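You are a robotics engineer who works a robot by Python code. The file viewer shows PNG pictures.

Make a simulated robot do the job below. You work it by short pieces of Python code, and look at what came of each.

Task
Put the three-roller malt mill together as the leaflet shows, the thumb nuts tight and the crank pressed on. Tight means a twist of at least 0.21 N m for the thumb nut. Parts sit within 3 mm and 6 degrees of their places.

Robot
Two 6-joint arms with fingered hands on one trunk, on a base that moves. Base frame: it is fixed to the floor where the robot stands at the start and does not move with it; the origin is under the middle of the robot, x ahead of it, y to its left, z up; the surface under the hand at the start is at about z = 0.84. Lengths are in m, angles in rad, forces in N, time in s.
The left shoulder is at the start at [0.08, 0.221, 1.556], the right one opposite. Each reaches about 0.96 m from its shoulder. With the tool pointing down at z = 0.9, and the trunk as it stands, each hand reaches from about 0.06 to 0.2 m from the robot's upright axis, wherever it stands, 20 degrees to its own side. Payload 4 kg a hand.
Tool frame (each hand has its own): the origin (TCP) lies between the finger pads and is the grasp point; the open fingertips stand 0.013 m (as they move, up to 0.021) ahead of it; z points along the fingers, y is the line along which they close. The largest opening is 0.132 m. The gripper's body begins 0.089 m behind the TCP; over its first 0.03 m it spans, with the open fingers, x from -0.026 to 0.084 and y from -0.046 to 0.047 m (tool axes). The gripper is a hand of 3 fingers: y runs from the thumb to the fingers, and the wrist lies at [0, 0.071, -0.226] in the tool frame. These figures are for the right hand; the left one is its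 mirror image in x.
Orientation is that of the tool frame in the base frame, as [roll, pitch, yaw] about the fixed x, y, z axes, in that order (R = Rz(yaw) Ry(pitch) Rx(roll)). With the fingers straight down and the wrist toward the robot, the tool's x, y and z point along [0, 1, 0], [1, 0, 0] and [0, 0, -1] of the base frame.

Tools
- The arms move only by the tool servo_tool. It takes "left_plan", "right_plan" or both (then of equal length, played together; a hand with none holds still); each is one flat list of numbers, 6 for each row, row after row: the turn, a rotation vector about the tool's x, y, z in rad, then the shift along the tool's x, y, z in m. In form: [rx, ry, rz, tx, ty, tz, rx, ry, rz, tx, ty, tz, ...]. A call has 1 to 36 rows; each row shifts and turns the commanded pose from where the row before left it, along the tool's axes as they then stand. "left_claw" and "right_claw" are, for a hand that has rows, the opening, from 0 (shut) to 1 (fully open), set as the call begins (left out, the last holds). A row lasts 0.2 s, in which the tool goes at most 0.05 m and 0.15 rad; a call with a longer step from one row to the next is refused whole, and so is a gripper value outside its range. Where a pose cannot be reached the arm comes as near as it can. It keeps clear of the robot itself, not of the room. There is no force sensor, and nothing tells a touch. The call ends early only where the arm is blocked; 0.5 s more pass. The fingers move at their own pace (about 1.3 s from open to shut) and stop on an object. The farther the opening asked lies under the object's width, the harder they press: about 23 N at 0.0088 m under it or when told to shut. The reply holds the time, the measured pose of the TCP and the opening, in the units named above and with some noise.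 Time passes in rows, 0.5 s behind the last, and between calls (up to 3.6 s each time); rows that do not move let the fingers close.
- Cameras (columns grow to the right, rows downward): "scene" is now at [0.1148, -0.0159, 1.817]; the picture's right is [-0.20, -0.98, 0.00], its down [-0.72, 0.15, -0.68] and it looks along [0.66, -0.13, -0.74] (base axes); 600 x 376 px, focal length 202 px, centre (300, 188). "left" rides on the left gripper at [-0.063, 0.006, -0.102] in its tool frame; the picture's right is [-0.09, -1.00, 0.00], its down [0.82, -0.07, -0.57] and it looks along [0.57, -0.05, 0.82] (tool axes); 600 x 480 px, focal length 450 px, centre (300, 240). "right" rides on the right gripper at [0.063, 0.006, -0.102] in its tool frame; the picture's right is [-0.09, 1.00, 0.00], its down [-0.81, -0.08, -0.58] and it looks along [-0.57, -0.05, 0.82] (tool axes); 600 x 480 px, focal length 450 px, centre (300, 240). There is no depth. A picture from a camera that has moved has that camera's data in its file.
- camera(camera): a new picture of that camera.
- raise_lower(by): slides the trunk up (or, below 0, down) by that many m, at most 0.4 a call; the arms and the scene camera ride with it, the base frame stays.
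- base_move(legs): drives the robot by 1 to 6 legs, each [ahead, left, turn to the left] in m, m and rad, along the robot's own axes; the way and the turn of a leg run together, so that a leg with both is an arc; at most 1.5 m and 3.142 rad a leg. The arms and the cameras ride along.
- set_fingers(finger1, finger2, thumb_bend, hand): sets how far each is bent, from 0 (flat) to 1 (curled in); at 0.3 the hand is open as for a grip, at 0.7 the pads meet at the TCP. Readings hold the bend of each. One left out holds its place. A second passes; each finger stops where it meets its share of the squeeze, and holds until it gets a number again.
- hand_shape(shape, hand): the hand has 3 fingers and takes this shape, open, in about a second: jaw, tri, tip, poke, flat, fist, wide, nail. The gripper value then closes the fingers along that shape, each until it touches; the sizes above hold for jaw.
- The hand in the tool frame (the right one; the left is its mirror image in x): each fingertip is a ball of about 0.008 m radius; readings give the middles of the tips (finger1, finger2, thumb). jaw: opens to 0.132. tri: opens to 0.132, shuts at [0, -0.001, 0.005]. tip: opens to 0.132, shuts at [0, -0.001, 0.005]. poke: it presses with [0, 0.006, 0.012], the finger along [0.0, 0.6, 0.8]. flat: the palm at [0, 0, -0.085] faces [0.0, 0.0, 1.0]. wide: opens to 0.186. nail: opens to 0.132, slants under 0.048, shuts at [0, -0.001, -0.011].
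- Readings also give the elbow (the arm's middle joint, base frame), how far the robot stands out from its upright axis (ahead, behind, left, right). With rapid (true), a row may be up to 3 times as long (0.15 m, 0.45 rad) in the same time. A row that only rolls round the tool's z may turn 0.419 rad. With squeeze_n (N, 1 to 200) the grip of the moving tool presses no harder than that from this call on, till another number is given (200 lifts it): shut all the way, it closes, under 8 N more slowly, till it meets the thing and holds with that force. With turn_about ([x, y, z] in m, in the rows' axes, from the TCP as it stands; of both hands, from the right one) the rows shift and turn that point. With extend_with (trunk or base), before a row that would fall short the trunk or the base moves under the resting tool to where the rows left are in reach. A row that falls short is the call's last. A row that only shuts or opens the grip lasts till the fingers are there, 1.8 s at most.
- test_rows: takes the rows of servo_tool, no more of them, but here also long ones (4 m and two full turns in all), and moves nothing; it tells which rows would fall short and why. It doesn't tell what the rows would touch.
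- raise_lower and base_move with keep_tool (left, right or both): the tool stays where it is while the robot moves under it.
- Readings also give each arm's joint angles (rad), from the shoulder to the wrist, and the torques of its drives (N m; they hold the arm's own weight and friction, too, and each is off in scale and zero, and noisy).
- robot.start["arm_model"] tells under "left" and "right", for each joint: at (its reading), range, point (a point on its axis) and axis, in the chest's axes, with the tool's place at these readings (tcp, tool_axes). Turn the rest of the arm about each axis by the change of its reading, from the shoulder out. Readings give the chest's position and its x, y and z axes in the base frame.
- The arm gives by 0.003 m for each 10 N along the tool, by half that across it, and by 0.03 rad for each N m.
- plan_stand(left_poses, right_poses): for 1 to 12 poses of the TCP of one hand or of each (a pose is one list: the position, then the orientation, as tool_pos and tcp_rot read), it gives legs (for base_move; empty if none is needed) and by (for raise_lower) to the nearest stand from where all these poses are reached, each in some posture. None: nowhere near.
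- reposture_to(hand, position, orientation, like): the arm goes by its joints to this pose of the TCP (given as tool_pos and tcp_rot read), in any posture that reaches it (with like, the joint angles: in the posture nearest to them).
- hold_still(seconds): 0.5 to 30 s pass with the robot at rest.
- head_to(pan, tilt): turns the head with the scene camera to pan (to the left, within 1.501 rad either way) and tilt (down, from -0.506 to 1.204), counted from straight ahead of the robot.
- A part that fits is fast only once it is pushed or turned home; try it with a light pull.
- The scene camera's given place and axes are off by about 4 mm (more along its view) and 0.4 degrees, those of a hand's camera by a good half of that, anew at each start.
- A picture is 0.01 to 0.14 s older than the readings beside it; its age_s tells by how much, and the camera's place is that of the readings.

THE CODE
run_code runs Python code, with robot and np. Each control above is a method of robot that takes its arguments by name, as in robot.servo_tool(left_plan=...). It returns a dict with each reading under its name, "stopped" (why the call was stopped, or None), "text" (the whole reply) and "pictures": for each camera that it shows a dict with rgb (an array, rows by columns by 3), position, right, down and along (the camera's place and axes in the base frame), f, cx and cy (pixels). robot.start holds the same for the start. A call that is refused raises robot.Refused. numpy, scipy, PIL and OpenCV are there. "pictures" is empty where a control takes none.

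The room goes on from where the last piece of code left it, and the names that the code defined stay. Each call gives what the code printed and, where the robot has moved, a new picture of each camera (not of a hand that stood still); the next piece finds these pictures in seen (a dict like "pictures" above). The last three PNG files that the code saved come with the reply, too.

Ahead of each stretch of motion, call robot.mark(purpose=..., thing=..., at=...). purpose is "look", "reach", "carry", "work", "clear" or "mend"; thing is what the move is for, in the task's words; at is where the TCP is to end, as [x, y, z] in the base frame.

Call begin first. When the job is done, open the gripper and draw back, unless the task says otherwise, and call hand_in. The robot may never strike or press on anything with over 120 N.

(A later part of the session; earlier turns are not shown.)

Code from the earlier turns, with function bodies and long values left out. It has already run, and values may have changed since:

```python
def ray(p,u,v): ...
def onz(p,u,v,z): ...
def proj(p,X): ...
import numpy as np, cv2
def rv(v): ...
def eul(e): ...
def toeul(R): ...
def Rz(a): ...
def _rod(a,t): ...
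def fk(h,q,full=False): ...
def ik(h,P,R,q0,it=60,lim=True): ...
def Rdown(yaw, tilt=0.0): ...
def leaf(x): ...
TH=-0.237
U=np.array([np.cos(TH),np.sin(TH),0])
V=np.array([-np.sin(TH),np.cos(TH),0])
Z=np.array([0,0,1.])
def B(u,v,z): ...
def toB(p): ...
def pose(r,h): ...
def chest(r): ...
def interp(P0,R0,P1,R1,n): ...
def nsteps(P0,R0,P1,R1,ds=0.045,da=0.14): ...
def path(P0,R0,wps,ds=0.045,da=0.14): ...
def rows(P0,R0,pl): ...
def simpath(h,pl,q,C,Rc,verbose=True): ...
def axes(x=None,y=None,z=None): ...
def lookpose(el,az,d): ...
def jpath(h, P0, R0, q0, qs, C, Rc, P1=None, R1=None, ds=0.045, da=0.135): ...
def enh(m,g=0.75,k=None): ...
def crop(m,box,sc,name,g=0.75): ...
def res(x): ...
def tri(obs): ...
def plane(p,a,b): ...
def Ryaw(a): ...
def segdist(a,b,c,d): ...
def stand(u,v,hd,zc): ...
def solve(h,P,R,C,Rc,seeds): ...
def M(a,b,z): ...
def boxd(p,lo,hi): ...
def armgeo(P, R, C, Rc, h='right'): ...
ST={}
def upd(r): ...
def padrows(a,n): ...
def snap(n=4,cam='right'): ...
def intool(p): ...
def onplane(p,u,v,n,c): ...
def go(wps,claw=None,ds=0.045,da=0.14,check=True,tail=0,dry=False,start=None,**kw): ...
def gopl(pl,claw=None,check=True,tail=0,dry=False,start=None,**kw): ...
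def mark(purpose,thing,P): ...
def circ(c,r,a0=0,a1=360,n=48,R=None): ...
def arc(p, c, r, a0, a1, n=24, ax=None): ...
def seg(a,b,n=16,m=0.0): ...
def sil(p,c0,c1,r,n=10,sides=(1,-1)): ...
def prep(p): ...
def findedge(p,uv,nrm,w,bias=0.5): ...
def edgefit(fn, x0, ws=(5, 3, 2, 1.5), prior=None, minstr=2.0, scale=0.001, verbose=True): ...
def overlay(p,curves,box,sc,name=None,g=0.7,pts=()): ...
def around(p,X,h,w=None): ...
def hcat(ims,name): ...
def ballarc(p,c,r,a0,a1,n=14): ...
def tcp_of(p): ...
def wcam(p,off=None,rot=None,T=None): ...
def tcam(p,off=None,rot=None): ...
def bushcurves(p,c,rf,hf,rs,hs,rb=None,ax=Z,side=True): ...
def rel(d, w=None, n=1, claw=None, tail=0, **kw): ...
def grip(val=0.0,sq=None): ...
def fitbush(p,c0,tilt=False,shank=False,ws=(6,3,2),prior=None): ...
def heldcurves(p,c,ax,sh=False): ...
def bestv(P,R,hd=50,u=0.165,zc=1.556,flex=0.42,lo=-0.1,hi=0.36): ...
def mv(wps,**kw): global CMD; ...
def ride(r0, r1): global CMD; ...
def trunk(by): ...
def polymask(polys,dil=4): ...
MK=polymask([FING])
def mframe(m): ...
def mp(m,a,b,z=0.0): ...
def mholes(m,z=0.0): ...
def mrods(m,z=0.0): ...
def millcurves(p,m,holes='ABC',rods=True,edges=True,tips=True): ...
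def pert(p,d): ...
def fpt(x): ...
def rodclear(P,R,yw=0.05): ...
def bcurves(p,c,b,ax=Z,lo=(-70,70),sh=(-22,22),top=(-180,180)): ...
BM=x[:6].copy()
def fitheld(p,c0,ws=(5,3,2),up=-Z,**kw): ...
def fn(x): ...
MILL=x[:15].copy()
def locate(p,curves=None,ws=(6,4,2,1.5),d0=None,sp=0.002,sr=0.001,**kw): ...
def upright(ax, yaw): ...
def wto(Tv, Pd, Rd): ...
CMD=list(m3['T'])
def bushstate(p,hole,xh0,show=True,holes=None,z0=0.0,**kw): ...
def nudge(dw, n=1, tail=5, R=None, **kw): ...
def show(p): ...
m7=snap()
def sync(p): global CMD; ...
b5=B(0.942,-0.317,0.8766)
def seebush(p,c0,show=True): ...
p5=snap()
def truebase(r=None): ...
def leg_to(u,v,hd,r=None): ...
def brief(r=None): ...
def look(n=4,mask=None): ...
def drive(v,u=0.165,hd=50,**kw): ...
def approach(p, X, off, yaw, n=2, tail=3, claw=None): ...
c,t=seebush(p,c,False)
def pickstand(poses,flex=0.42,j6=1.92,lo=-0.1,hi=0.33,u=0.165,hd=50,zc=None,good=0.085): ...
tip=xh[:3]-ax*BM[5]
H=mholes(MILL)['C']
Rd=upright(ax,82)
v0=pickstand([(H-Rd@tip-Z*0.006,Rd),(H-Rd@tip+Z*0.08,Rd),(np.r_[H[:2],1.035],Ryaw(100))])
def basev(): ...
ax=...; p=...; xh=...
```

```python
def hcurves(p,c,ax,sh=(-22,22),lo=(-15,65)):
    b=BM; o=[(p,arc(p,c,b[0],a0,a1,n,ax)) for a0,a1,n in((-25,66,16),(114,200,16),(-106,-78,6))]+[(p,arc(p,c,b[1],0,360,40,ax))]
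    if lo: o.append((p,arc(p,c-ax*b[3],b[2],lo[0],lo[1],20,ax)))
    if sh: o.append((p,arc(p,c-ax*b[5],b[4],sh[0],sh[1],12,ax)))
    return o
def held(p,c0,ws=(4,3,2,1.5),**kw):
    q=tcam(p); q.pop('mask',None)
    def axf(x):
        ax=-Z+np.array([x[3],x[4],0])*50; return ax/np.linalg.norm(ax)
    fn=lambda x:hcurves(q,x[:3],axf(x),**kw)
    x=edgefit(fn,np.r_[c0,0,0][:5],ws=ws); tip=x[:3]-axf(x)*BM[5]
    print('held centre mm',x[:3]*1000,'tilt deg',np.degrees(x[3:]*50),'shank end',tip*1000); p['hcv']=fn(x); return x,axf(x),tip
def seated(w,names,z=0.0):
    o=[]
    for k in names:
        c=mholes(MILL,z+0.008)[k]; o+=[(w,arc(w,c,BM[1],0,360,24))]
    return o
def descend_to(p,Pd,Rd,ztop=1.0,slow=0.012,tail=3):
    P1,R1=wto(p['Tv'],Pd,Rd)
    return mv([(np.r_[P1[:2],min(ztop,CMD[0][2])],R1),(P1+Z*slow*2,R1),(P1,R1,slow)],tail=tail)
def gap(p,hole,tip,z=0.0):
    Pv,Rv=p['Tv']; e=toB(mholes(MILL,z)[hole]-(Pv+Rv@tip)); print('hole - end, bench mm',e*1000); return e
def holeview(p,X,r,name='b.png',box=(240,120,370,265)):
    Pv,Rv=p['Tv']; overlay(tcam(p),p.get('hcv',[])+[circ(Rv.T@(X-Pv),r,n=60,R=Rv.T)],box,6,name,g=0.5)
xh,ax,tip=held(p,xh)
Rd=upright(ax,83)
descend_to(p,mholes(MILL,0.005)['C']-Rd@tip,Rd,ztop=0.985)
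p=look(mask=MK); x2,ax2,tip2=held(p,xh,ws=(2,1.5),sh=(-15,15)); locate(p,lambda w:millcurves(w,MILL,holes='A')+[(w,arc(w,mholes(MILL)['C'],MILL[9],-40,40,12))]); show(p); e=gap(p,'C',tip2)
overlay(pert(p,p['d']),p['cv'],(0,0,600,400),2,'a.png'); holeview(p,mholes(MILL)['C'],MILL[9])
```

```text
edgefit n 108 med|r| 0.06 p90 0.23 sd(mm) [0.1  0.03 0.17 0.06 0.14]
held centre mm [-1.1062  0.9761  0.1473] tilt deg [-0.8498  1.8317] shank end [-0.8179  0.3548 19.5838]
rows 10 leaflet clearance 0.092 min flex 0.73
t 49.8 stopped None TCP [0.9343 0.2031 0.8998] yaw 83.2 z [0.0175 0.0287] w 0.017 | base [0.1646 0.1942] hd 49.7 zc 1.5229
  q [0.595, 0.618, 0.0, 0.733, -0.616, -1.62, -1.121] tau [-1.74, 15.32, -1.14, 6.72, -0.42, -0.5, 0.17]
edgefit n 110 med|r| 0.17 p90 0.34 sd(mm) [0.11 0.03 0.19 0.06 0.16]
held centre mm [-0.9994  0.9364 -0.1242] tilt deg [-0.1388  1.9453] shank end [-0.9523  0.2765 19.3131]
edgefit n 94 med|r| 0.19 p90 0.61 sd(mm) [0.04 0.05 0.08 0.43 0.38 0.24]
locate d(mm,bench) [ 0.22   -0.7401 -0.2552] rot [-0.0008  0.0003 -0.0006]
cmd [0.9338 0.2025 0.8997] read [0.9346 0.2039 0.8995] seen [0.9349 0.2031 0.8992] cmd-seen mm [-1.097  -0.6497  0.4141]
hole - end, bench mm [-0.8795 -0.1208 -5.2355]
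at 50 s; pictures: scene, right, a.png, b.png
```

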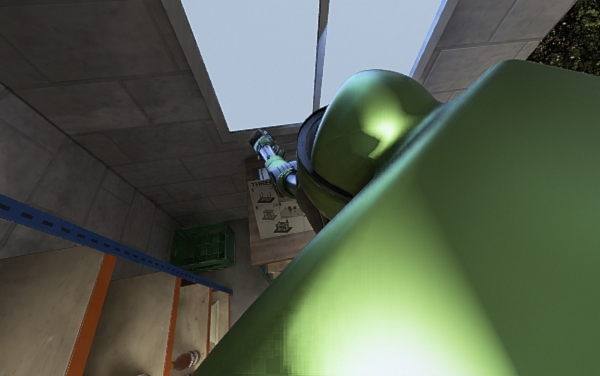

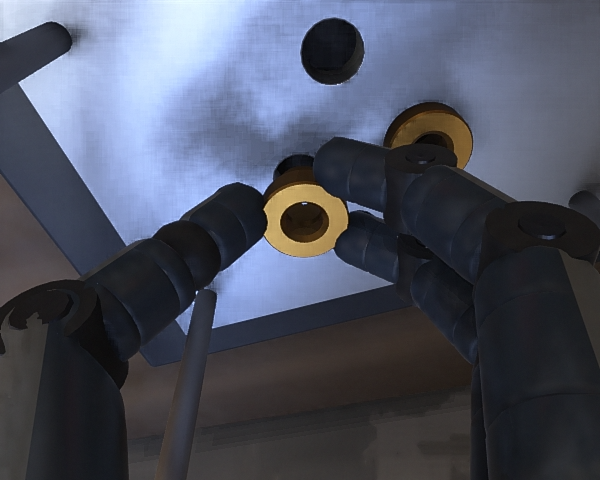

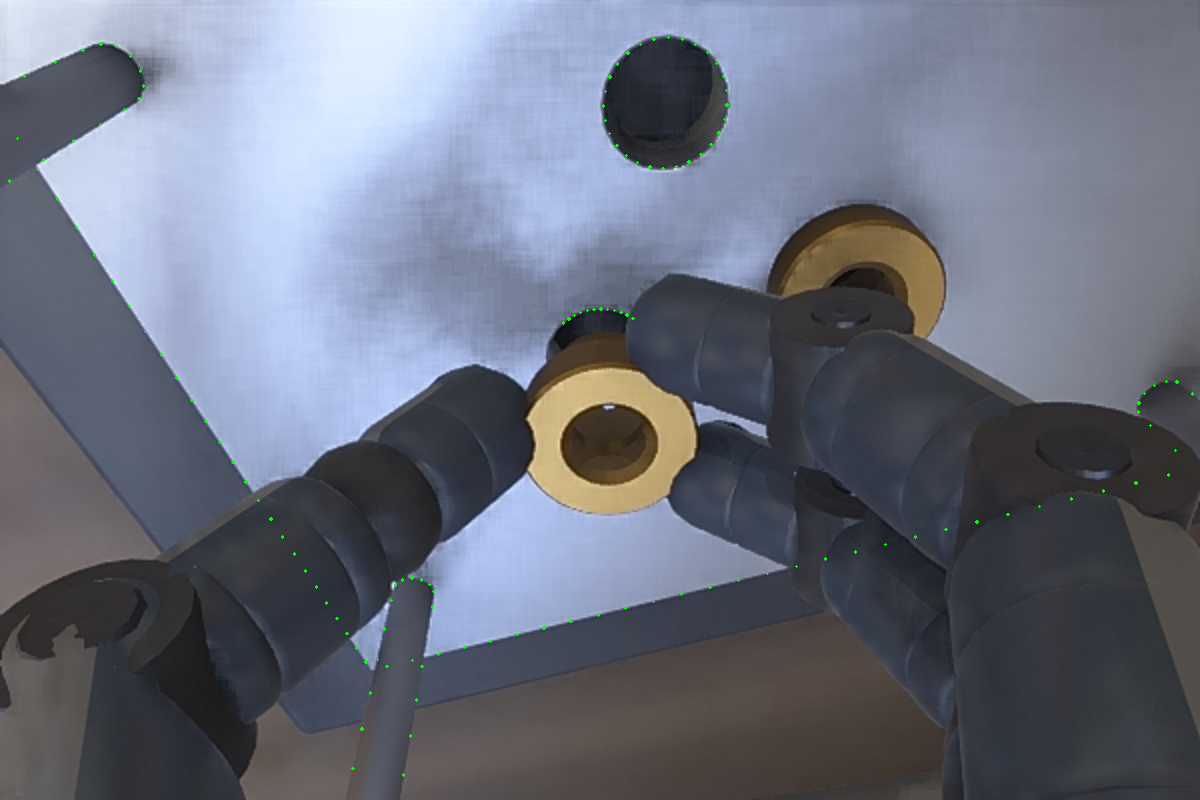

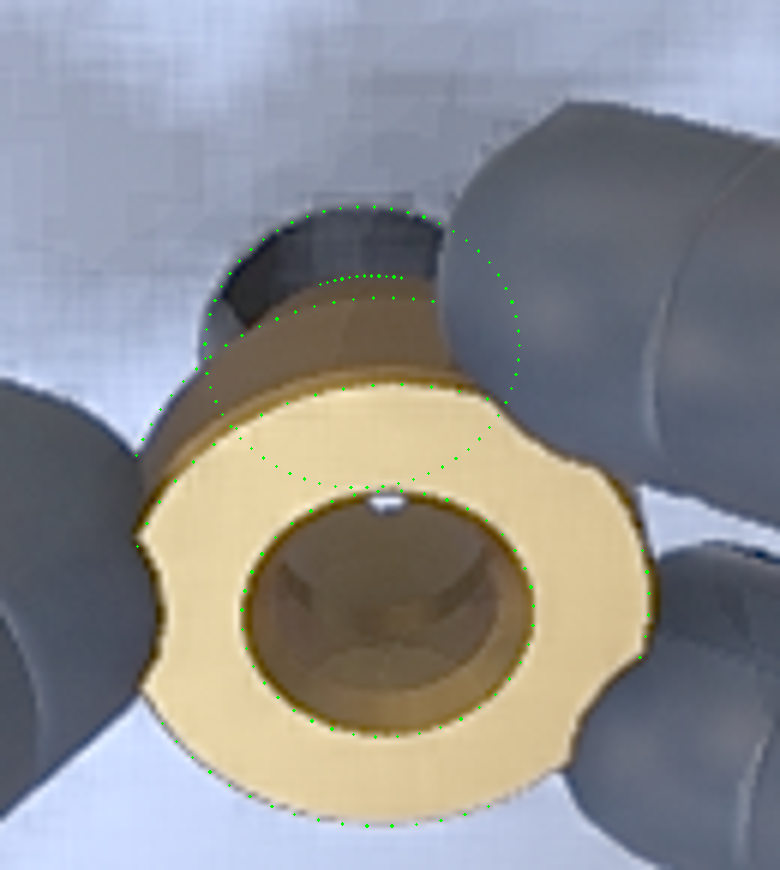

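```python
def insert(e,depth,pre=0.0015,step=0.002,tail=2,pause=2):
    global CMD
    P0,R0=CMD; a=P0+B(e[0],e[1],min(0,e[2]+pre)); b=P0+B(e[0],e[1],e[2]-depth)
    pl=path(P0,R0,[(a,R0)])+[(a,R0)]*pause+path(a,R0,[(b,R0,step)])
    r=gopl(pl,check=False,tail=tail,start=(P0,R0))
    CMD=[b,R0] if r['stopped'] is None else list(pose(r,'right'))
    return r
def release(val):
    r=upd(robot.servo_tool(right_plan=[0.0]*6,right_claw=float(val))); brief()
MKO=polymask([[(0,275),(85,275),(150,235),(170,205),(210,178),(245,182),(245,250),(135,365),(130,480),(0,480)],[(350,150),(375,130),(490,135),(600,200),(600,480),(470,480),(470,365),(350,255)]])
insert(e,tip2[2]-0.0148)
p=look(mask=MK); x3,ax3,tip3=held(p,x2,ws=(4,2,1.5),sh=None); locate(p,holes='A'); show(p); e3=gap(p,'C',tip3)
if e3[2]>0.003 and np.linalg.norm(tip3-tip2)<0.0015:
    mark('clear','second bush',CMD[0]+Z*0.15); release(0.235)
    p=look(mask=MKO); locate(p,holes='A'); w=pert(p,p['d']); w.pop('mask')
    x7,cv,ax7=fitheld(w,mholes(MILL,0.008)['C'],ws=(8,4,2),up=Z,sh=None,lo=(-60,60)); print('top centre rel. hole mm',toB(x7[:3]-mholes(MILL)['C'])*1000)
```

```text
t 51.7 stopped None TCP [0.9334 0.2034 0.8893] yaw 83.2 z [0.0144 0.0281] w 0.017 | base [0.1646 0.1942] hd 49.7 zc 1.5229
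  q [0.595, 0.637, 0.0, 0.668, -0.616, -1.583, -1.094] tau [-2.42, 16.11, -1.44, 6.36, -0.32, -0.39, 0.27]
edgefit n 98 med|r| 0.08 p90 0.30 sd(mm) [0.13 0.03 0.22 0.11 0.18]
held centre mm [-1.1434  0.9193  0.0993] tilt deg [0.2555 2.1512] shank end [-1.23    0.1897 19.534 ]
edgefit n 85 med|r| 0.25 p90 0.63 sd(mm) [0.05 0.05 0.11 0.55 0.39 0.27]
locate d(mm,bench) [ 0.8521 -0.7376 -0.3059] rot [ 0.0002 -0.0016 -0.0001]
cmd [0.9329 0.2024 0.8899] read [0.9334 0.2038 0.8891] seen [0.9342 0.203  0.8888] cmd-seen mm [-1.3225 -0.6522  1.1547]
hole - end, bench mm [-0.4821  0.143   5.4753]
t 53.2 stopped None TCP [0.9335 0.2031 0.8898] yaw 83.3 z [0.0154 0.028 ] w 0.0318 | base [0.1643 0.1938] hd 49.6 zc 1.5229
  q [0.595, 0.637, 0.0, 0.67, -0.616, -1.583, -1.096] tau [-2.53, 15.56, -1.25, 6.69, 0.06, -0.18, 0.25]
edgefit n 88 med|r| 0.23 p90 0.83 sd(mm) [0.05 0.05 0.1  0.54 0.37 0.27]
locate d(mm,bench) [ 1.0057 -0.5574 -0.0577] rot [-0.0003 -0.0007 -0.0018]
edgefit n 102 med|r| 0.15 p90 0.55 sd(mm) [0.12 0.06 0.24 0.12 0.16]
centre [ 0.9573 -0.0218  0.8831] tilt deg [-0.3577 -0.1122] shank end [ 0.9574 -0.0217  0.8637]
top centre rel. hole mm [ 0.3937 -0.1253  8.3997]
at 53 s; pictures: scene, right
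```

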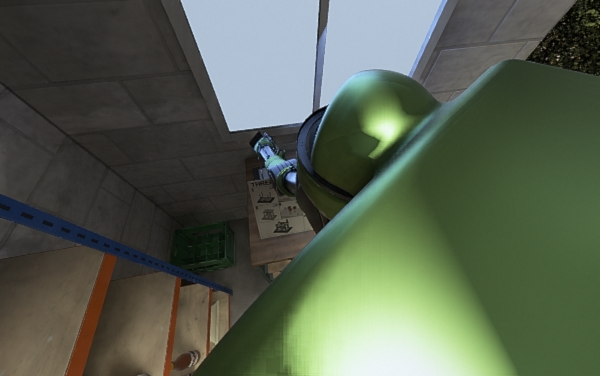

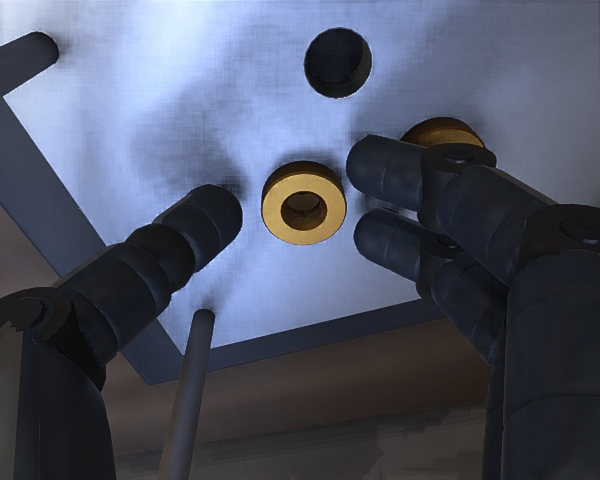

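```python
sync(p)
mv([(CMD[0]+Z*0.02,CMD[1],0.02),(np.r_[CMD[0][:2],0.98],Ryaw(84)),(np.r_[CMD[0][:2],1.035],Ryaw(98))])
b4=B(0.652,-0.572,0.8766)
mark('reach','third bush',b4)
drive(-0.10)
mv([(B(0.91,-0.25,1.035),Ryaw(98)),(B(0.70,-0.55,1.02),Ryaw(95)),(B(0.66,-0.572,0.985),Ryaw(95))],claw=0.31,tail=1)
s1=look()
```

```text
rows 5 leaflet clearance 0.094 min flex 0.78
t 54.8 stopped None TCP [0.932  0.201  1.0365] yaw 97.9 z [0.0006 0.0027] w 0.0322 | base [0.1642 0.1941] hd 49.7 zc 1.5229
  q [0.578, 0.518, 0.0, 1.3, -0.723, -1.854, -1.616] tau [-1.97, 14.92, -1.15, 6.73, -0.46, -0.16, 0.24]
t 57.4 stopped None TCP [ 0.9359 -0.0895  1.0364] yaw 98.0 z [0.0005 0.0037] w 0.0322 | base [ 0.1688 -0.1007] hd 49.8 zc 1.5233
  q [0.579, 0.517, 0.0, 1.302, -0.723, -1.854, -1.616] tau [-2.52, 14.74, -1.46, 6.92, -0.33, -0.05, 0.26]
rows 16 leaflet clearance 0.133 min flex 1.37
t 61.7 stopped None TCP [ 0.6607 -0.5727  0.9873] yaw 95.0 z [-0.0003  0.0036] w 0.0411 | base [ 0.1683 -0.1005] hd 49.8 zc 1.5235
  q [1.751, 0.108, 0.0, 1.747, -0.389, -1.276, -2.538] tau [-2.27, 10.03, -1.47, 7.24, -0.24, 0.16, 0.22]
at 62 s; pictures: scene, right, left
```

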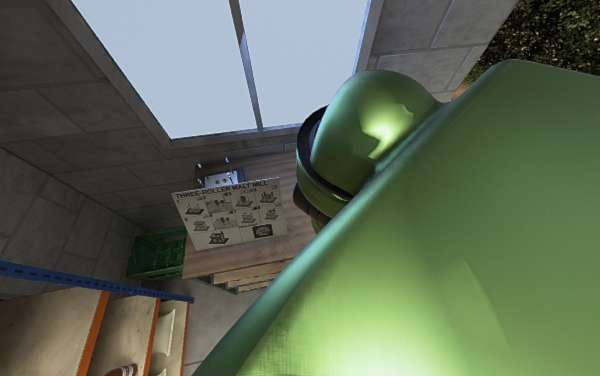

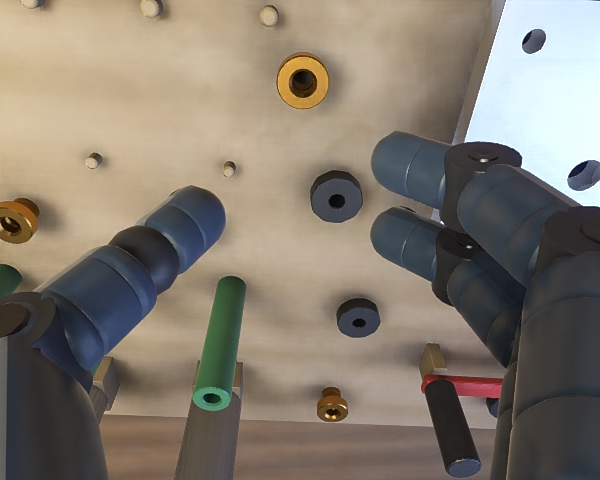

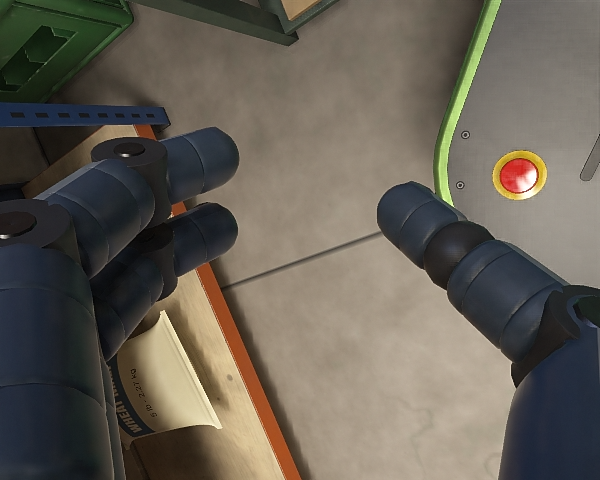

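```python
w=wcam(s1)
for n,(u,v,z) in dict(b4=(302,82,.8766),b1=(332.5,410,.8766),b2=(13,223,.8766),n3=(336.5,200,.869),n2=(358.5,322,.869),sp1foot=(231.5,287,.856),pegA=(93,160,.868),pegB=(229,169,.868)).items(): print(n,toB(onz(w,u,v,z)))
def bushat(p,c0,z=0.8766):
    w=wcam(p); fn=lambda x:bcurves(w,np.r_[x,z],BM,Z,sh=None)
    x=edgefit(fn,c0[:2],ws=(6,4,2,1.5)); print('bush',toB(np.r_[x,z])); return np.r_[x,z]
c=bushat(s1,onz(w,302,82,.8766)); sync(s1)
P1,R1=c-Ryaw(95)@np.array([0,0.001,0.0012]),Ryaw(95)
mv([(P1+Z*0.05,R1),(P1+Z*0.015,R1),(P1,R1)],tail=3)
s2=look(); c,t=seebush(s2,c,False)
def goodgrip(t,y=0.001,z=0.0012): return abs(t[0])<0.002 and abs(t[1]-y)<0.0025 and abs(t[2]-z)<0.0016
if goodgrip(t):
    grip(0.0,12); p=look(); xh,ax,tip=held(p,t,ws=(8,4,2,1.5))
```

```text
b4 [ 0.655  -0.5714  0.8766]
b1 [ 0.9095 -0.5483  0.8766]
b2 [ 0.7319 -0.7353  0.8766]
n3 [ 0.723 -0.552  0.869]
n2 [ 0.82   -0.5329  0.869 ]
sp1foot [ 0.7986 -0.6203  0.856 ]
pegA [ 0.6977 -0.684   0.868 ]
pegB [ 0.7036 -0.6114  0.868 ]
edgefit n 102 med|r| 0.22 p90 0.78 sd(mm) [0.04 0.04]
bush [ 0.6558 -0.571   0.8766]
rows 7 leaflet clearance 0.338 min flex 1.46
t 63.1 stopped None TCP [ 0.6542 -0.572   0.876 ] yaw 95.1 z [ 0.0044 -0.0042] w 0.0412 | base [ 0.1682 -0.1004] hd 49.8 zc 1.5235
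  q [1.759, 0.087, 0.0, 1.442, -0.452, -0.965, -2.396] tau [-1.81, 8.6, -1.46, 7.56, -0.25, 0.18, 0.18]
edgefit n 102 med|r| 0.20 p90 0.56 sd(mm) [0.1  0.03 0.17]
bush [ 0.6537 -0.5707  0.8772] in tool mm [ 0.1624  0.4995 -1.948 ]
at 63 s; pictures: scene, right
```

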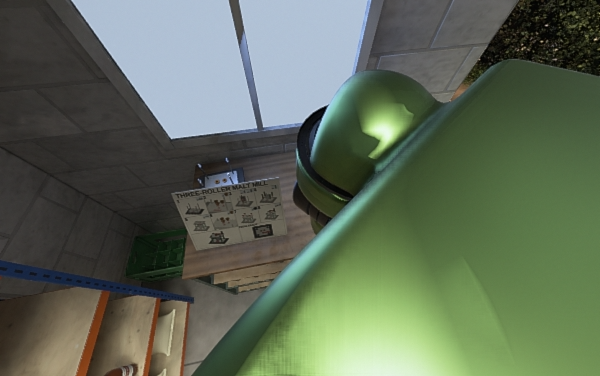

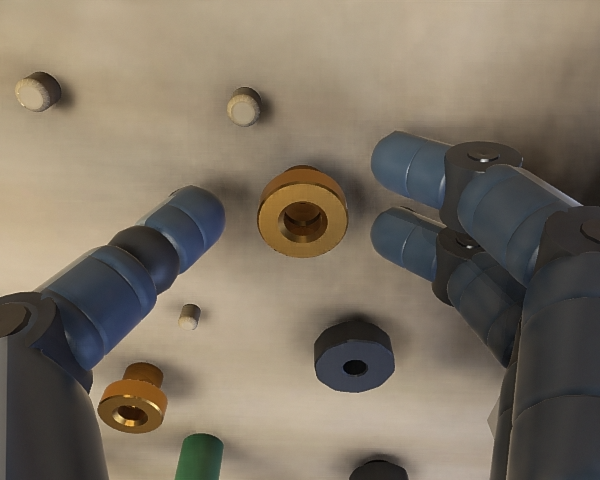

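```python
nudge([0,0,0.0028],tail=2)
p=look(); c,t=seebush(p,c,False)
if goodgrip(t,z=0.0006):
    grip(0.0,12); p=look(); xh,ax,tip=held(p,t,ws=(8,4,2,1.5))
    H=mholes(MILL)['A']
    for yaw in (80,90,100,110,120):
        Rd=upright(ax,yaw)
        v0=pickstand([(H-Rd@tip-Z*0.006,Rd),(H-Rd@tip+Z*0.08,Rd),(np.r_[H[:2],1.035],Ryaw(max(yaw,105)))]); print(yaw,rodclear(H-Rd@tip,Rd))
```

```text
t 63.8 stopped None TCP [ 0.6552 -0.5718  0.8784] yaw 95.1 z [ 0.0044 -0.0042] w 0.0412 | base [ 0.1682 -0.1004] hd 49.8 zc 1.5235
  q [1.758, 0.089, 0.0, 1.452, -0.449, -0.974, -2.4] tau [-1.78, 8.67, -1.44, 7.32, -0.18, 0.11, 0.15]
edgefit n 102 med|r| 0.20 p90 0.54 sd(mm) [0.1  0.04 0.19]
bush [ 0.6543 -0.5708  0.8766] in tool mm [0.6965 0.9893 1.5872]
t 65.5 stopped None TCP [ 0.6552 -0.5719  0.8782] yaw 95.1 z [ 0.0044 -0.0042] w 0.0184 | base [ 0.1683 -0.1006] hd 49.8 zc 1.5235
  q [1.759, 0.089, 0.0, 1.452, -0.449, -0.974, -2.4] tau [-1.8, 9.17, -1.23, 7.2, -0.23, 0.23, 0.23]
  tips [[0.0112, 0.0141, 0.0056], [-0.0122, 0.0154, 0.0048], [-0.0003, -0.0166, 0.0029]] [0.66, 0.66, 0.64]
edgefit n 110 med|r| 0.16 p90 0.30 sd(mm) [0.1  0.03 0.18 0.06 0.15]
held centre mm [0.4169 0.5551 1.0148] tilt deg [-0.6905  2.2344] shank end [ 0.6511 -0.2027 20.4472]
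stand [0.125 0.432 0.084 1.863]
80 0.013656656018159189
stand [0.105 0.439 0.08  1.816]
90 0.011365446465141291
stand [0.085 0.446 0.076 1.82 ]
100 0.0071984491306416615
stand [0.06  0.423 0.074 1.778]
110 0.009994480628362576
stand [0.04  0.422 0.071 1.689]
120 0.018855203682999477
at 65 s; pictures: scene, right
```

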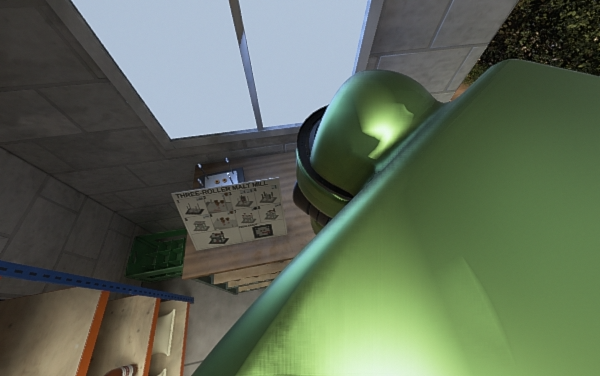

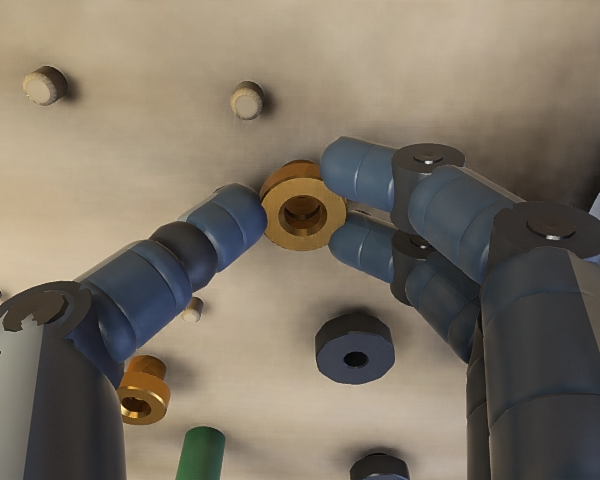

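```python
sync(p); v0=0.05
mark('carry','third bush',H+Z*0.014)
P,R=CMD; hb=toB(H)
mv([(P+Z*0.02,R,0.01),(B(0.67,-0.56,0.97),Ryaw(98)),(B(0.76,-0.45,1.02),Ryaw(104)),(B(0.88,-0.24,1.035),Ryaw(112)),(B(hb[0],hb[1]-(v0-basev()),1.035),Ryaw(120))])
p=drive(v0); p['mask']=MK
xh,ax,tip=held(p,xh); locate(p,lambda w:millcurves(w,MILL,holes='A'))
Rd=upright(ax,120)
descend_to(p,mholes(MILL,0.005)['A']-Rd@tip,Rd,ztop=0.99)
p=look(mask=MK); x2,ax2,tip2=held(p,xh,ws=(2,1.5),sh=(-15,15)); locate(p,lambda w:millcurves(w,MILL,holes='')+[(w,arc(w,mholes(MILL)['A'],MILL[9],-40,40,12))]); show(p); e=gap(p,'A',tip2)
overlay(pert(p,p['d']),p['cv'],(0,0,600,480),2,'a.png'); holeview(p,mholes(MILL)['A'],MILL[9])
```

```text
rows 21 leaflet clearance 0.130 min flex 1.24
t 71.1 stopped None TCP [0.9002 0.0699 1.0332] yaw 119.8 z [-0.0038  0.0066] w 0.0179 | base [ 0.1686 -0.0985] hd 49.8 zc 1.5237
  q [0.295, 0.538, 0.0, 1.26, -0.707, -1.778, -1.676] tau [-1.87, 14.83, -1.17, 7.11, -0.39, -0.06, 0.16]
t 73.3 stopped None TCP [0.8972 0.2195 1.0336] yaw 120.0 z [-0.0058  0.002 ] w 0.0179 | base [0.1663 0.0465] hd 50.0 zc 1.5221
  q [0.293, 0.541, 0.0, 1.255, -0.712, -1.78, -1.677] tau [-1.82, 15.59, -1.44, 6.86, -0.37, -0.07, 0.23]
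edgefit n 110 med|r| 0.09 p90 0.27 sd(mm) [0.1  0.03 0.17 0.06 0.14]
held centre mm [0.1209 0.2048 1.2499] tilt deg [-0.6815  1.7867] shank end [ 0.3521 -0.4014 20.6877]
edgefit n 206 med|r| 0.07 p90 0.36 sd(mm) [0.05 0.06 0.06 0.14 0.15 0.12]
locate d(mm,bench) [-0.5084  0.0069 -0.1248] rot [ 0.0019  0.0009 -0.0008]
rows 8 leaflet clearance 0.071 min flex 0.77
t 75.0 stopped None TCP [0.901  0.22   0.9006] yaw 120.0 z [-0.0006  0.035 ] w 0.0179 | base [0.1668 0.0485] hd 50.0 zc 1.5241
  q [0.305, 0.581, 0.0, 0.799, -0.675, -1.438, -1.41] tau [-1.62, 15.16, -1.49, 6.96, -0.41, -0.39, 0.17]
edgefit n 110 med|r| 0.13 p90 0.38 sd(mm) [0.1  0.03 0.19 0.06 0.17]
held centre mm [0.1648 0.1965 1.0327] tilt deg [-0.8529  2.3119] shank end [ 0.4541 -0.5875 20.4633]
edgefit n 119 med|r| 0.18 p90 0.53 sd(mm) [0.03 0.06 0.06 0.31 0.26 0.18]
locate d(mm,bench) [-0.1836  0.5356  0.4542] rot [-0.0016  0.0022  0.0005]
cmd [0.9008 0.2201 0.9005] read [0.9007 0.22   0.9001] seen [0.9005 0.2205 0.9006] cmd-seen mm [ 0.2825 -0.468  -0.0142]
hole - end, bench mm [-0.2463 -0.2016 -5.3563]
at 75 s; pictures: scene, right, left, a.png, b.png
```

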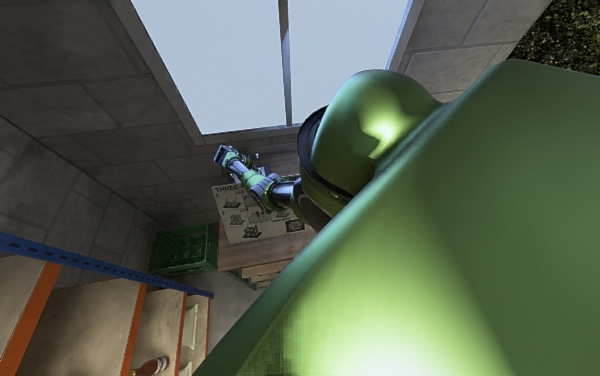

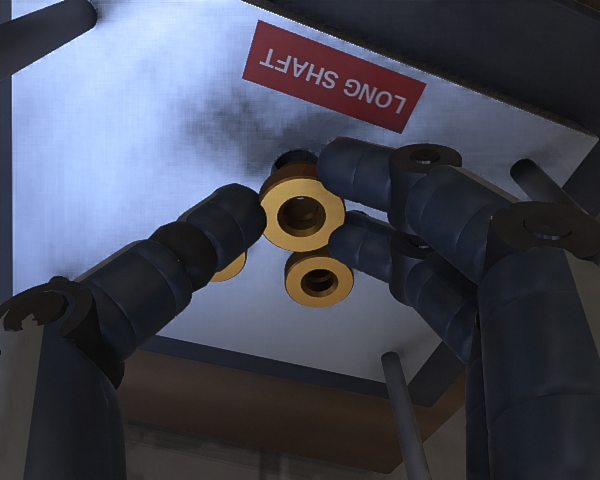

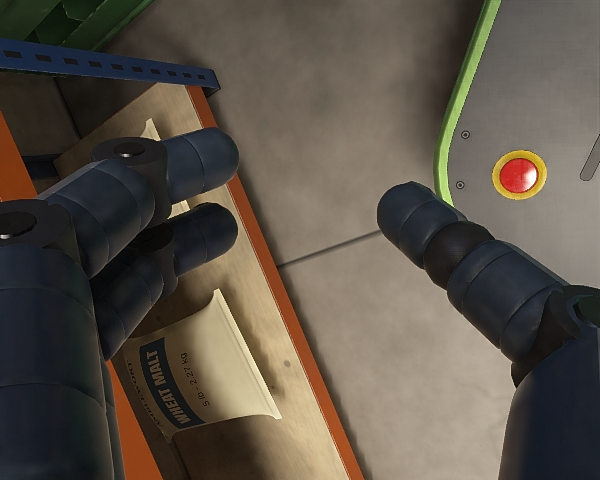

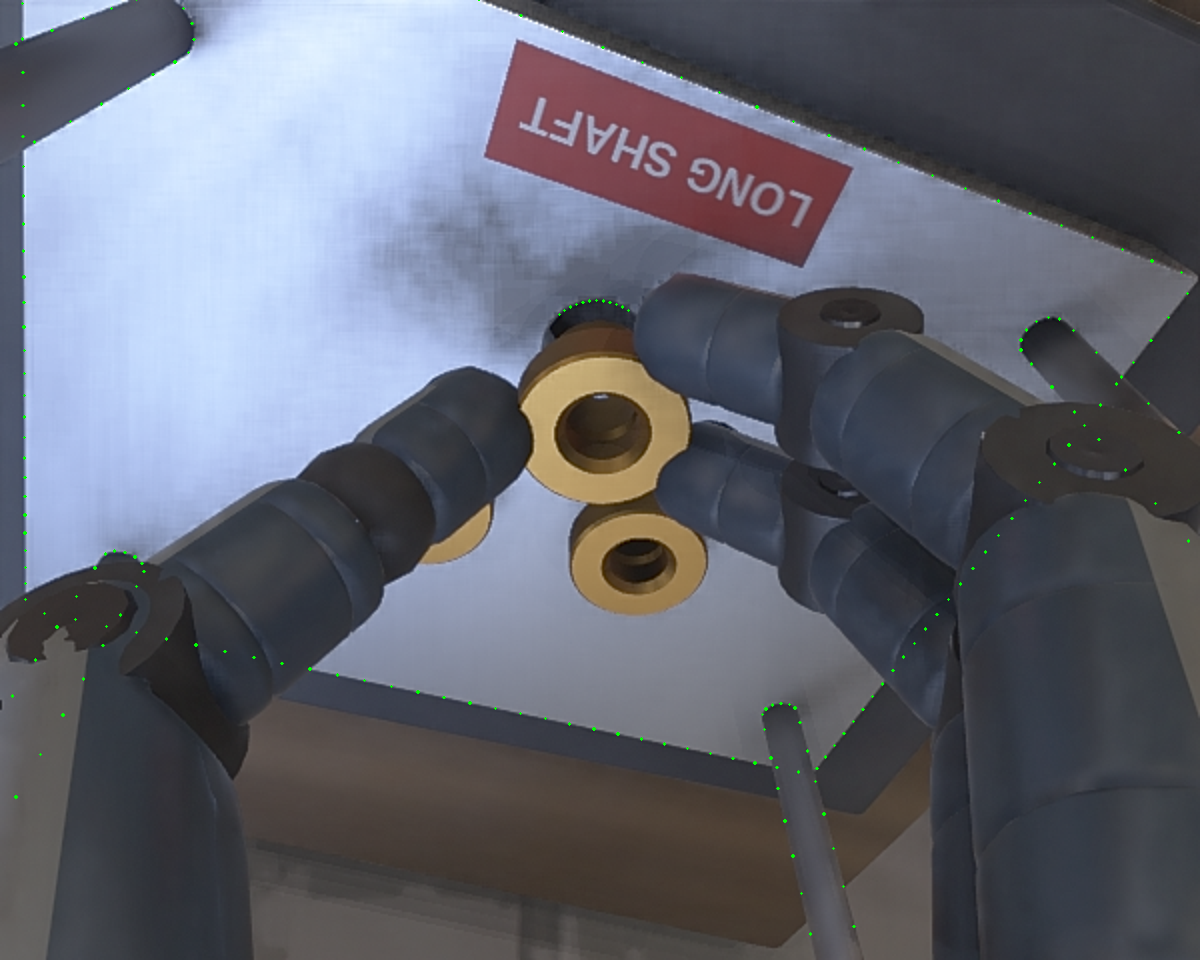

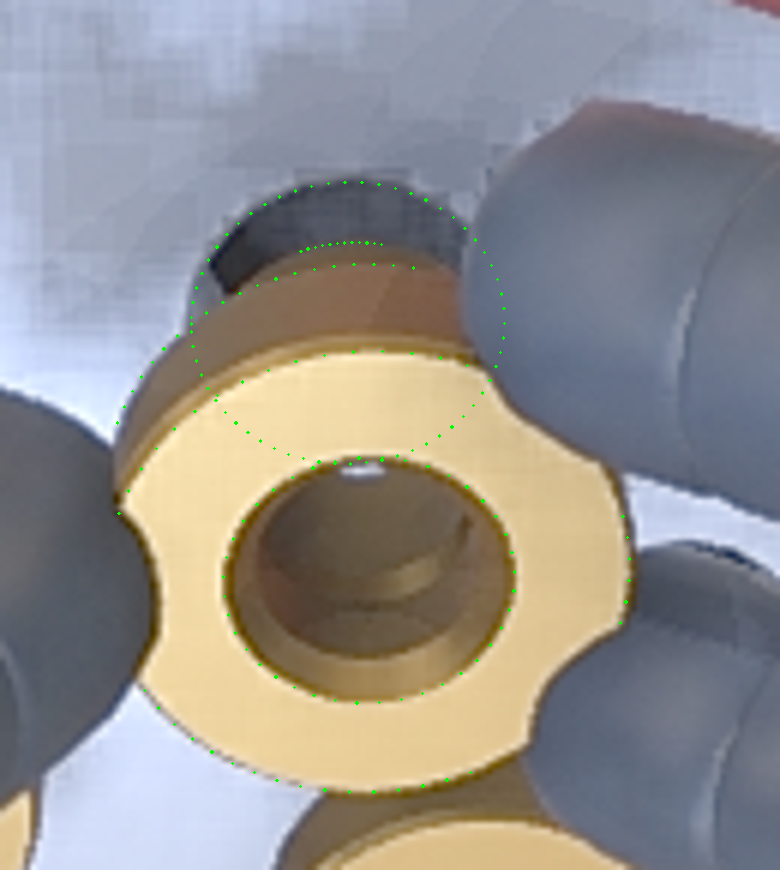

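```python
insert(e,tip2[2]-0.0150,pause=1)
p=look(mask=MK); x3,ax3,tip3=held(p,x2,ws=(4,2,1.5),sh=None); locate(p,holes=''); show(p); e3=gap(p,'A',tip3)
if e3[2]>0.003 and np.linalg.norm(tip3-tip2)<0.0015:
    mark('clear','third bush',CMD[0]+Z*0.15); release(0.235)
    p=look(mask=MKO); locate(p,holes=''); w=pert(p,p['d']); w.pop('mask')
    x7,cv,ax7=fitheld(w,mholes(MILL,0.008)['A'],ws=(8,4,2),up=Z,sh=None,lo=(-60,60)); print('top centre rel. hole mm',toB(x7[:3]-mholes(MILL)['A'])*1000)
```

```text
t 76.8 stopped None TCP [0.9    0.2193 0.8898] yaw 120.1 z [-0.0026  0.0304] w 0.0179 | base [0.1667 0.0484] hd 50.0 zc 1.5241
  q [0.305, 0.599, 0.0, 0.737, -0.681, -1.403, -1.381] tau [-1.45, 15.79, -1.68, 6.46, -0.45, -0.25, 0.27]
edgefit n 98 med|r| 0.10 p90 0.28 sd(mm) [0.12 0.03 0.22 0.11 0.17]
held centre mm [0.0261 0.1703 1.2232] tilt deg [-0.5347  2.5552] shank end [ 0.2074 -0.6961 20.6516]
edgefit n 85 med|r| 0.10 p90 0.54 sd(mm) [0.03 0.06 0.1  0.43 0.3  0.2 ]
locate d(mm,bench) [-0.2422  0.8814 -0.0479] rot [0.0014 0.0016 0.0002]
cmd [0.9005 0.2199 0.8897] read [0.9003 0.2195 0.8896] seen [0.9001 0.2204 0.8895] cmd-seen mm [ 0.4063 -0.5298  0.1976]
hole - end, bench mm [-0.1428 -0.1123  5.8637]
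t 78.3 stopped None TCP [0.9    0.2192 0.8901] yaw 120.1 z [-0.0026  0.0304] w 0.0298 | base [0.1667 0.0485] hd 50.0 zc 1.5241
  q [0.305, 0.599, 0.0, 0.738, -0.681, -1.403, -1.381] tau [-1.77, 15.0, -1.06, 6.26, -0.44, -0.35, 0.19]
edgefit n 78 med|r| 0.17 p90 0.55 sd(mm) [0.03 0.07 0.13 0.43 0.41 0.22]
locate d(mm,bench) [-0.2275  0.8913 -0.3524] rot [ 0.0017  0.0011 -0.    ]
edgefit n 102 med|r| 0.19 p90 0.49 sd(mm) [0.12 0.04 0.23 0.12 0.16]
centre [0.9268 0.0025 0.8832] tilt deg [ 0.0337 -0.1285] shank end [0.9268 0.0026 0.8638]
top centre rel. hole mm [ 0.2793 -0.1909  8.4975]
at 78 s; pictures: scene, right
```

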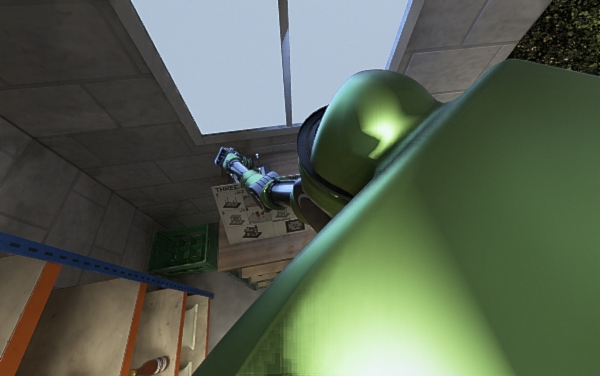

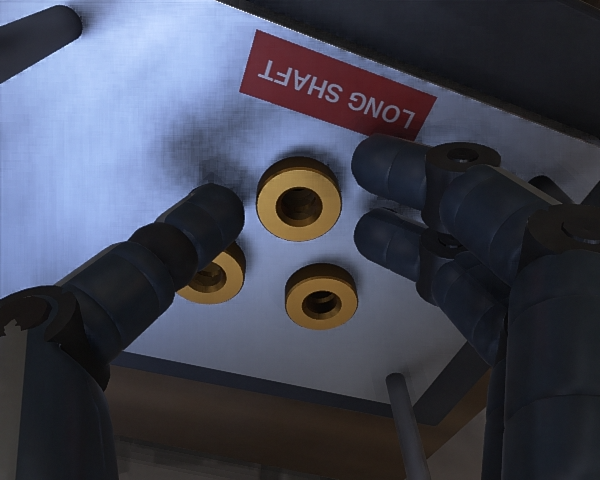

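```python
sync(p); pAll=p
mv([(CMD[0]+Z*0.02,CMD[1],0.02),(np.r_[CMD[0][:2],1.04],Ryaw(120))])
r1=B(0.885,-0.64,0.95)
mark('reach','first short roller',r1)
drive(-0.17)
mv([(B(0.89,-0.3,1.05),Ryaw(112)),(B(0.865,-0.64,1.05),Ryaw(100))],claw=0.42,tail=3)
s3=look()
```

```text
rows 4 leaflet clearance 0.075 min flex 0.83
t 79.6 stopped None TCP [0.8989 0.2177 1.0398] yaw 120.0 z [-0.0009  0.0036] w 0.0306 | base [0.1666 0.0485] hd 50.0 zc 1.5241
  q [0.298, 0.546, 0.0, 1.265, -0.714, -1.787, -1.688] tau [-2.09, 14.99, -1.46, 6.84, -0.52, -0.2, 0.2]
t 81.8 stopped None TCP [ 0.9002 -0.0022  1.0398] yaw 120.0 z [-0.0009  0.0036] w 0.0306 | base [ 0.166  -0.1721] hd 50.0 zc 1.5238
  q [0.298, 0.546, 0.0, 1.264, -0.714, -1.785, -1.688] tau [-2.41, 15.6, -1.76, 6.87, -0.33, -0.06, 0.25]
rows 18 leaflet clearance 0.140 min flex 1.31
t 85.6 stopped None TCP [ 0.8665 -0.6397  1.0504] yaw 100.0 z [-0.005  -0.0003] w 0.0549 | base [ 0.1659 -0.1717] hd 50.0 zc 1.5238
  q [1.473, 0.541, 0.0, 1.302, -0.494, -1.344, -2.36] tau [-1.93, 15.79, -1.68, 6.91, -0.41, 0.12, 0.28]
at 86 s; pictures: scene, right, left
```

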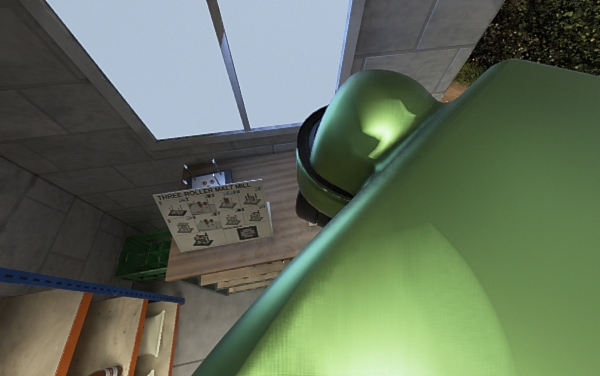

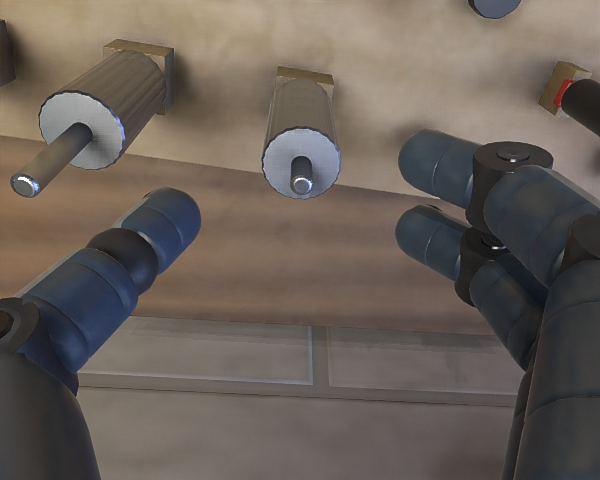

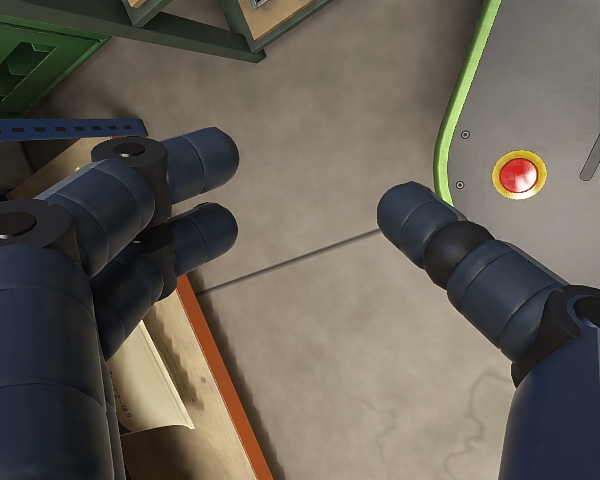

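```python
crop(s3['rgb'],(0,20,360,215),4,'a.png'); crop(s1['rgb'],(60,340,280,480),6,'b.png')
w=wcam(s3); wb=wcam(s1)
for z in (0.95,0.96,0.97,0.98):
    c=onz(w,301.2,163,z); print(z,toB(c),np.linalg.norm(onz(w,262,160,z)-onz(w,340.5,166,z)),toB(onz(w,81.5,130,z)),proj(wb,np.r_[c[:2],0.9]))
print('block corners',toB(onz(w,278,66,0.856)),toB(onz(w,333,74,0.856)))
```

```text
0.95 [ 0.8953 -0.636   0.95  ] 0.03900386734263997 [ 0.887  -0.7411  0.95  ] [215.189  427.4358]
0.96 [ 0.8907 -0.6364  0.96  ] 0.03710191532792657 [ 0.8828 -0.7364  0.96  ] [213.8774 423.7179]
0.97 [ 0.8861 -0.6368  0.97  ] 0.03519996331321307 [ 0.8786 -0.7317  0.97  ] [212.5444 419.9391]
0.98 [ 0.8814 -0.6373  0.98  ] 0.033298011298499644 [ 0.8743 -0.727   0.98  ] [211.1894 416.0979]
block corners [ 0.8732 -0.6525  0.856 ] [ 0.8752 -0.6169  0.856 ]
at 86 s; pictures: a.png, b.png
```

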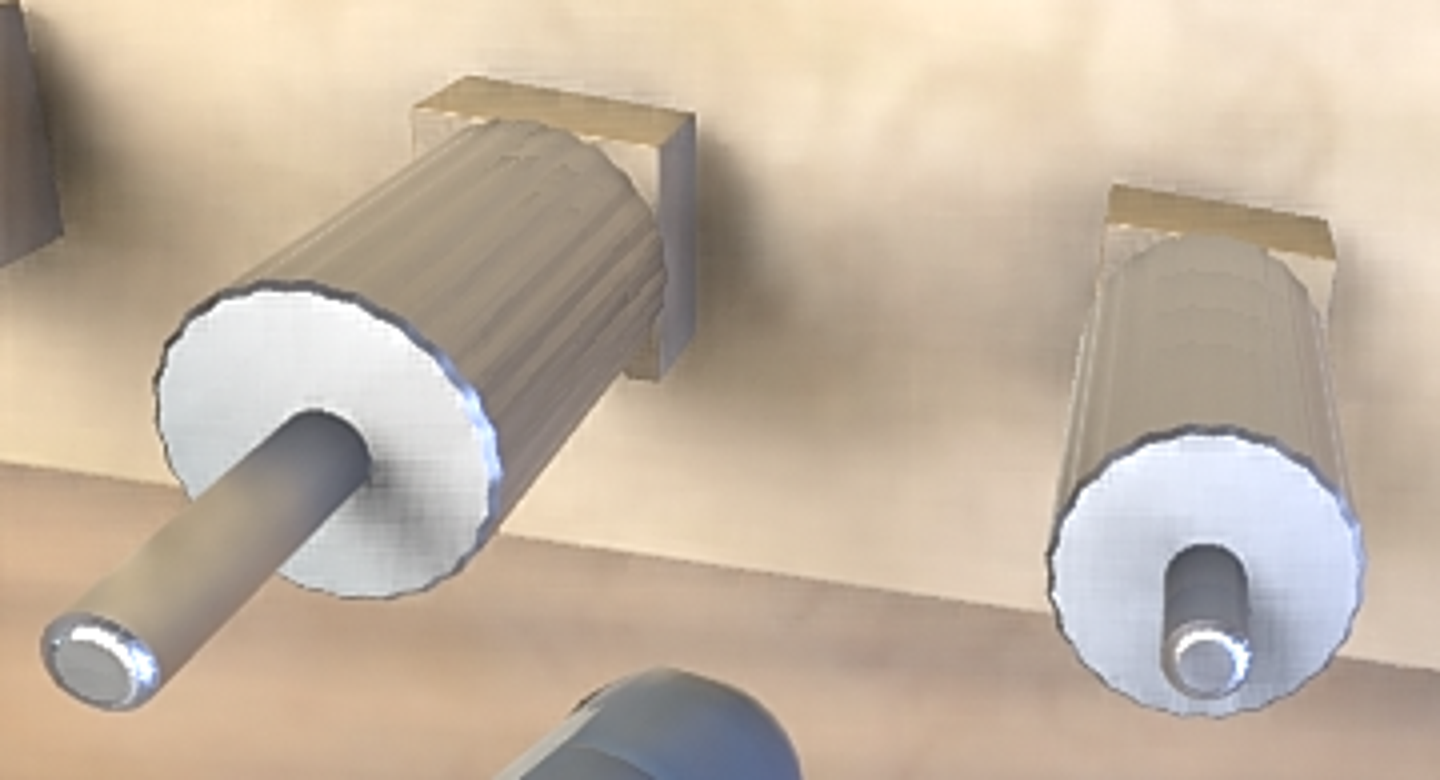

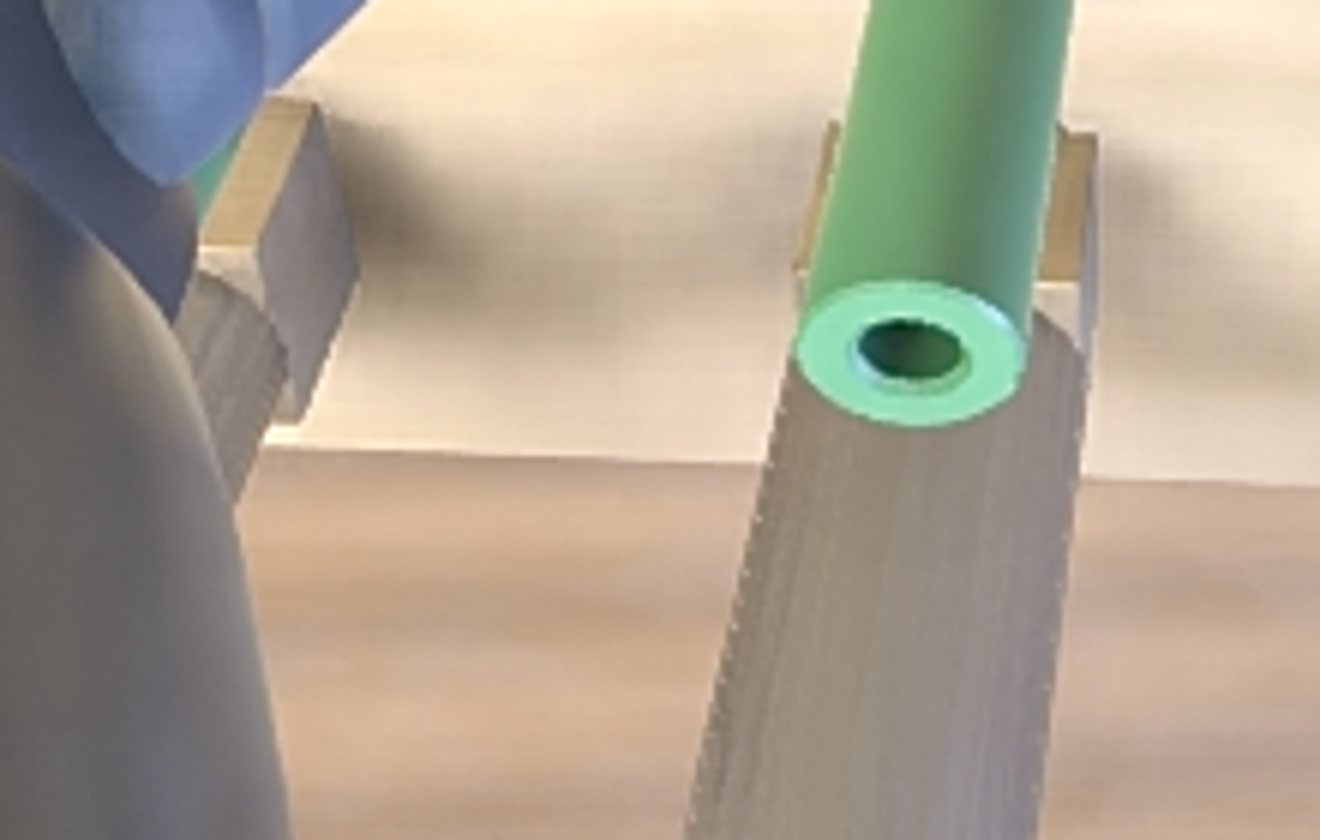

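```python
c=onz(w,301.2,163,0.957); sync(s3)
Rd=Ryaw(100); P1=c+Z*0.004
mv([(P1+Z*0.05,Rd),(P1+Z*0.02,Rd),(P1,Rd)],tail=3)
s4=look()
def rcurves(p,c,r,ax=Z,top=((-180,180),),bottom=(-60,60),side=(1,-1),jl=None,span=(0.02,0.075)):
    # r: top face radius, body radius, length, journal radius, journal length
    o=[(p,arc(p,c,r[0],a0,a1,int((a1-a0)/6),ax)) for a0,a1 in top]
    if bottom: o.append((p,arc(p,c-ax*r[2],r[1],bottom[0],bottom[1],20,ax)))
    if side: o.append((p,sil(p,c-ax*span[0],c-ax*span[1],r[1],14,side)))
    if jl:
        o.append((p,arc(p,c,r[3],-80,80,12,ax))); o.append((p,sil(p,c+ax*0.002,c+ax*(jl-0.003),r[3],8)))
        o.append((p,arc(p,c+ax*(jl-0.001),r[3],110,250,10,ax)))
    return o
crop(s4['rgb'],(180,60,430,310),4,'a.png')
```

```text
rows 7 leaflet clearance 0.357 min flex 0.94
t 87.1 stopped None TCP [ 0.8925 -0.6362  0.9605] yaw 100.0 z [ 0.0024 -0.0022] w 0.0549 | base [ 0.1661 -0.1723] hd 50.0 zc 1.5238
  q [1.442, 0.6, 0.0, 0.942, -0.562, -1.093, -2.166] tau [-1.71, 15.53, -1.36, 7.37, -0.36, 0.11, 0.22]
at 87 s; pictures: scene, right, a.png
```

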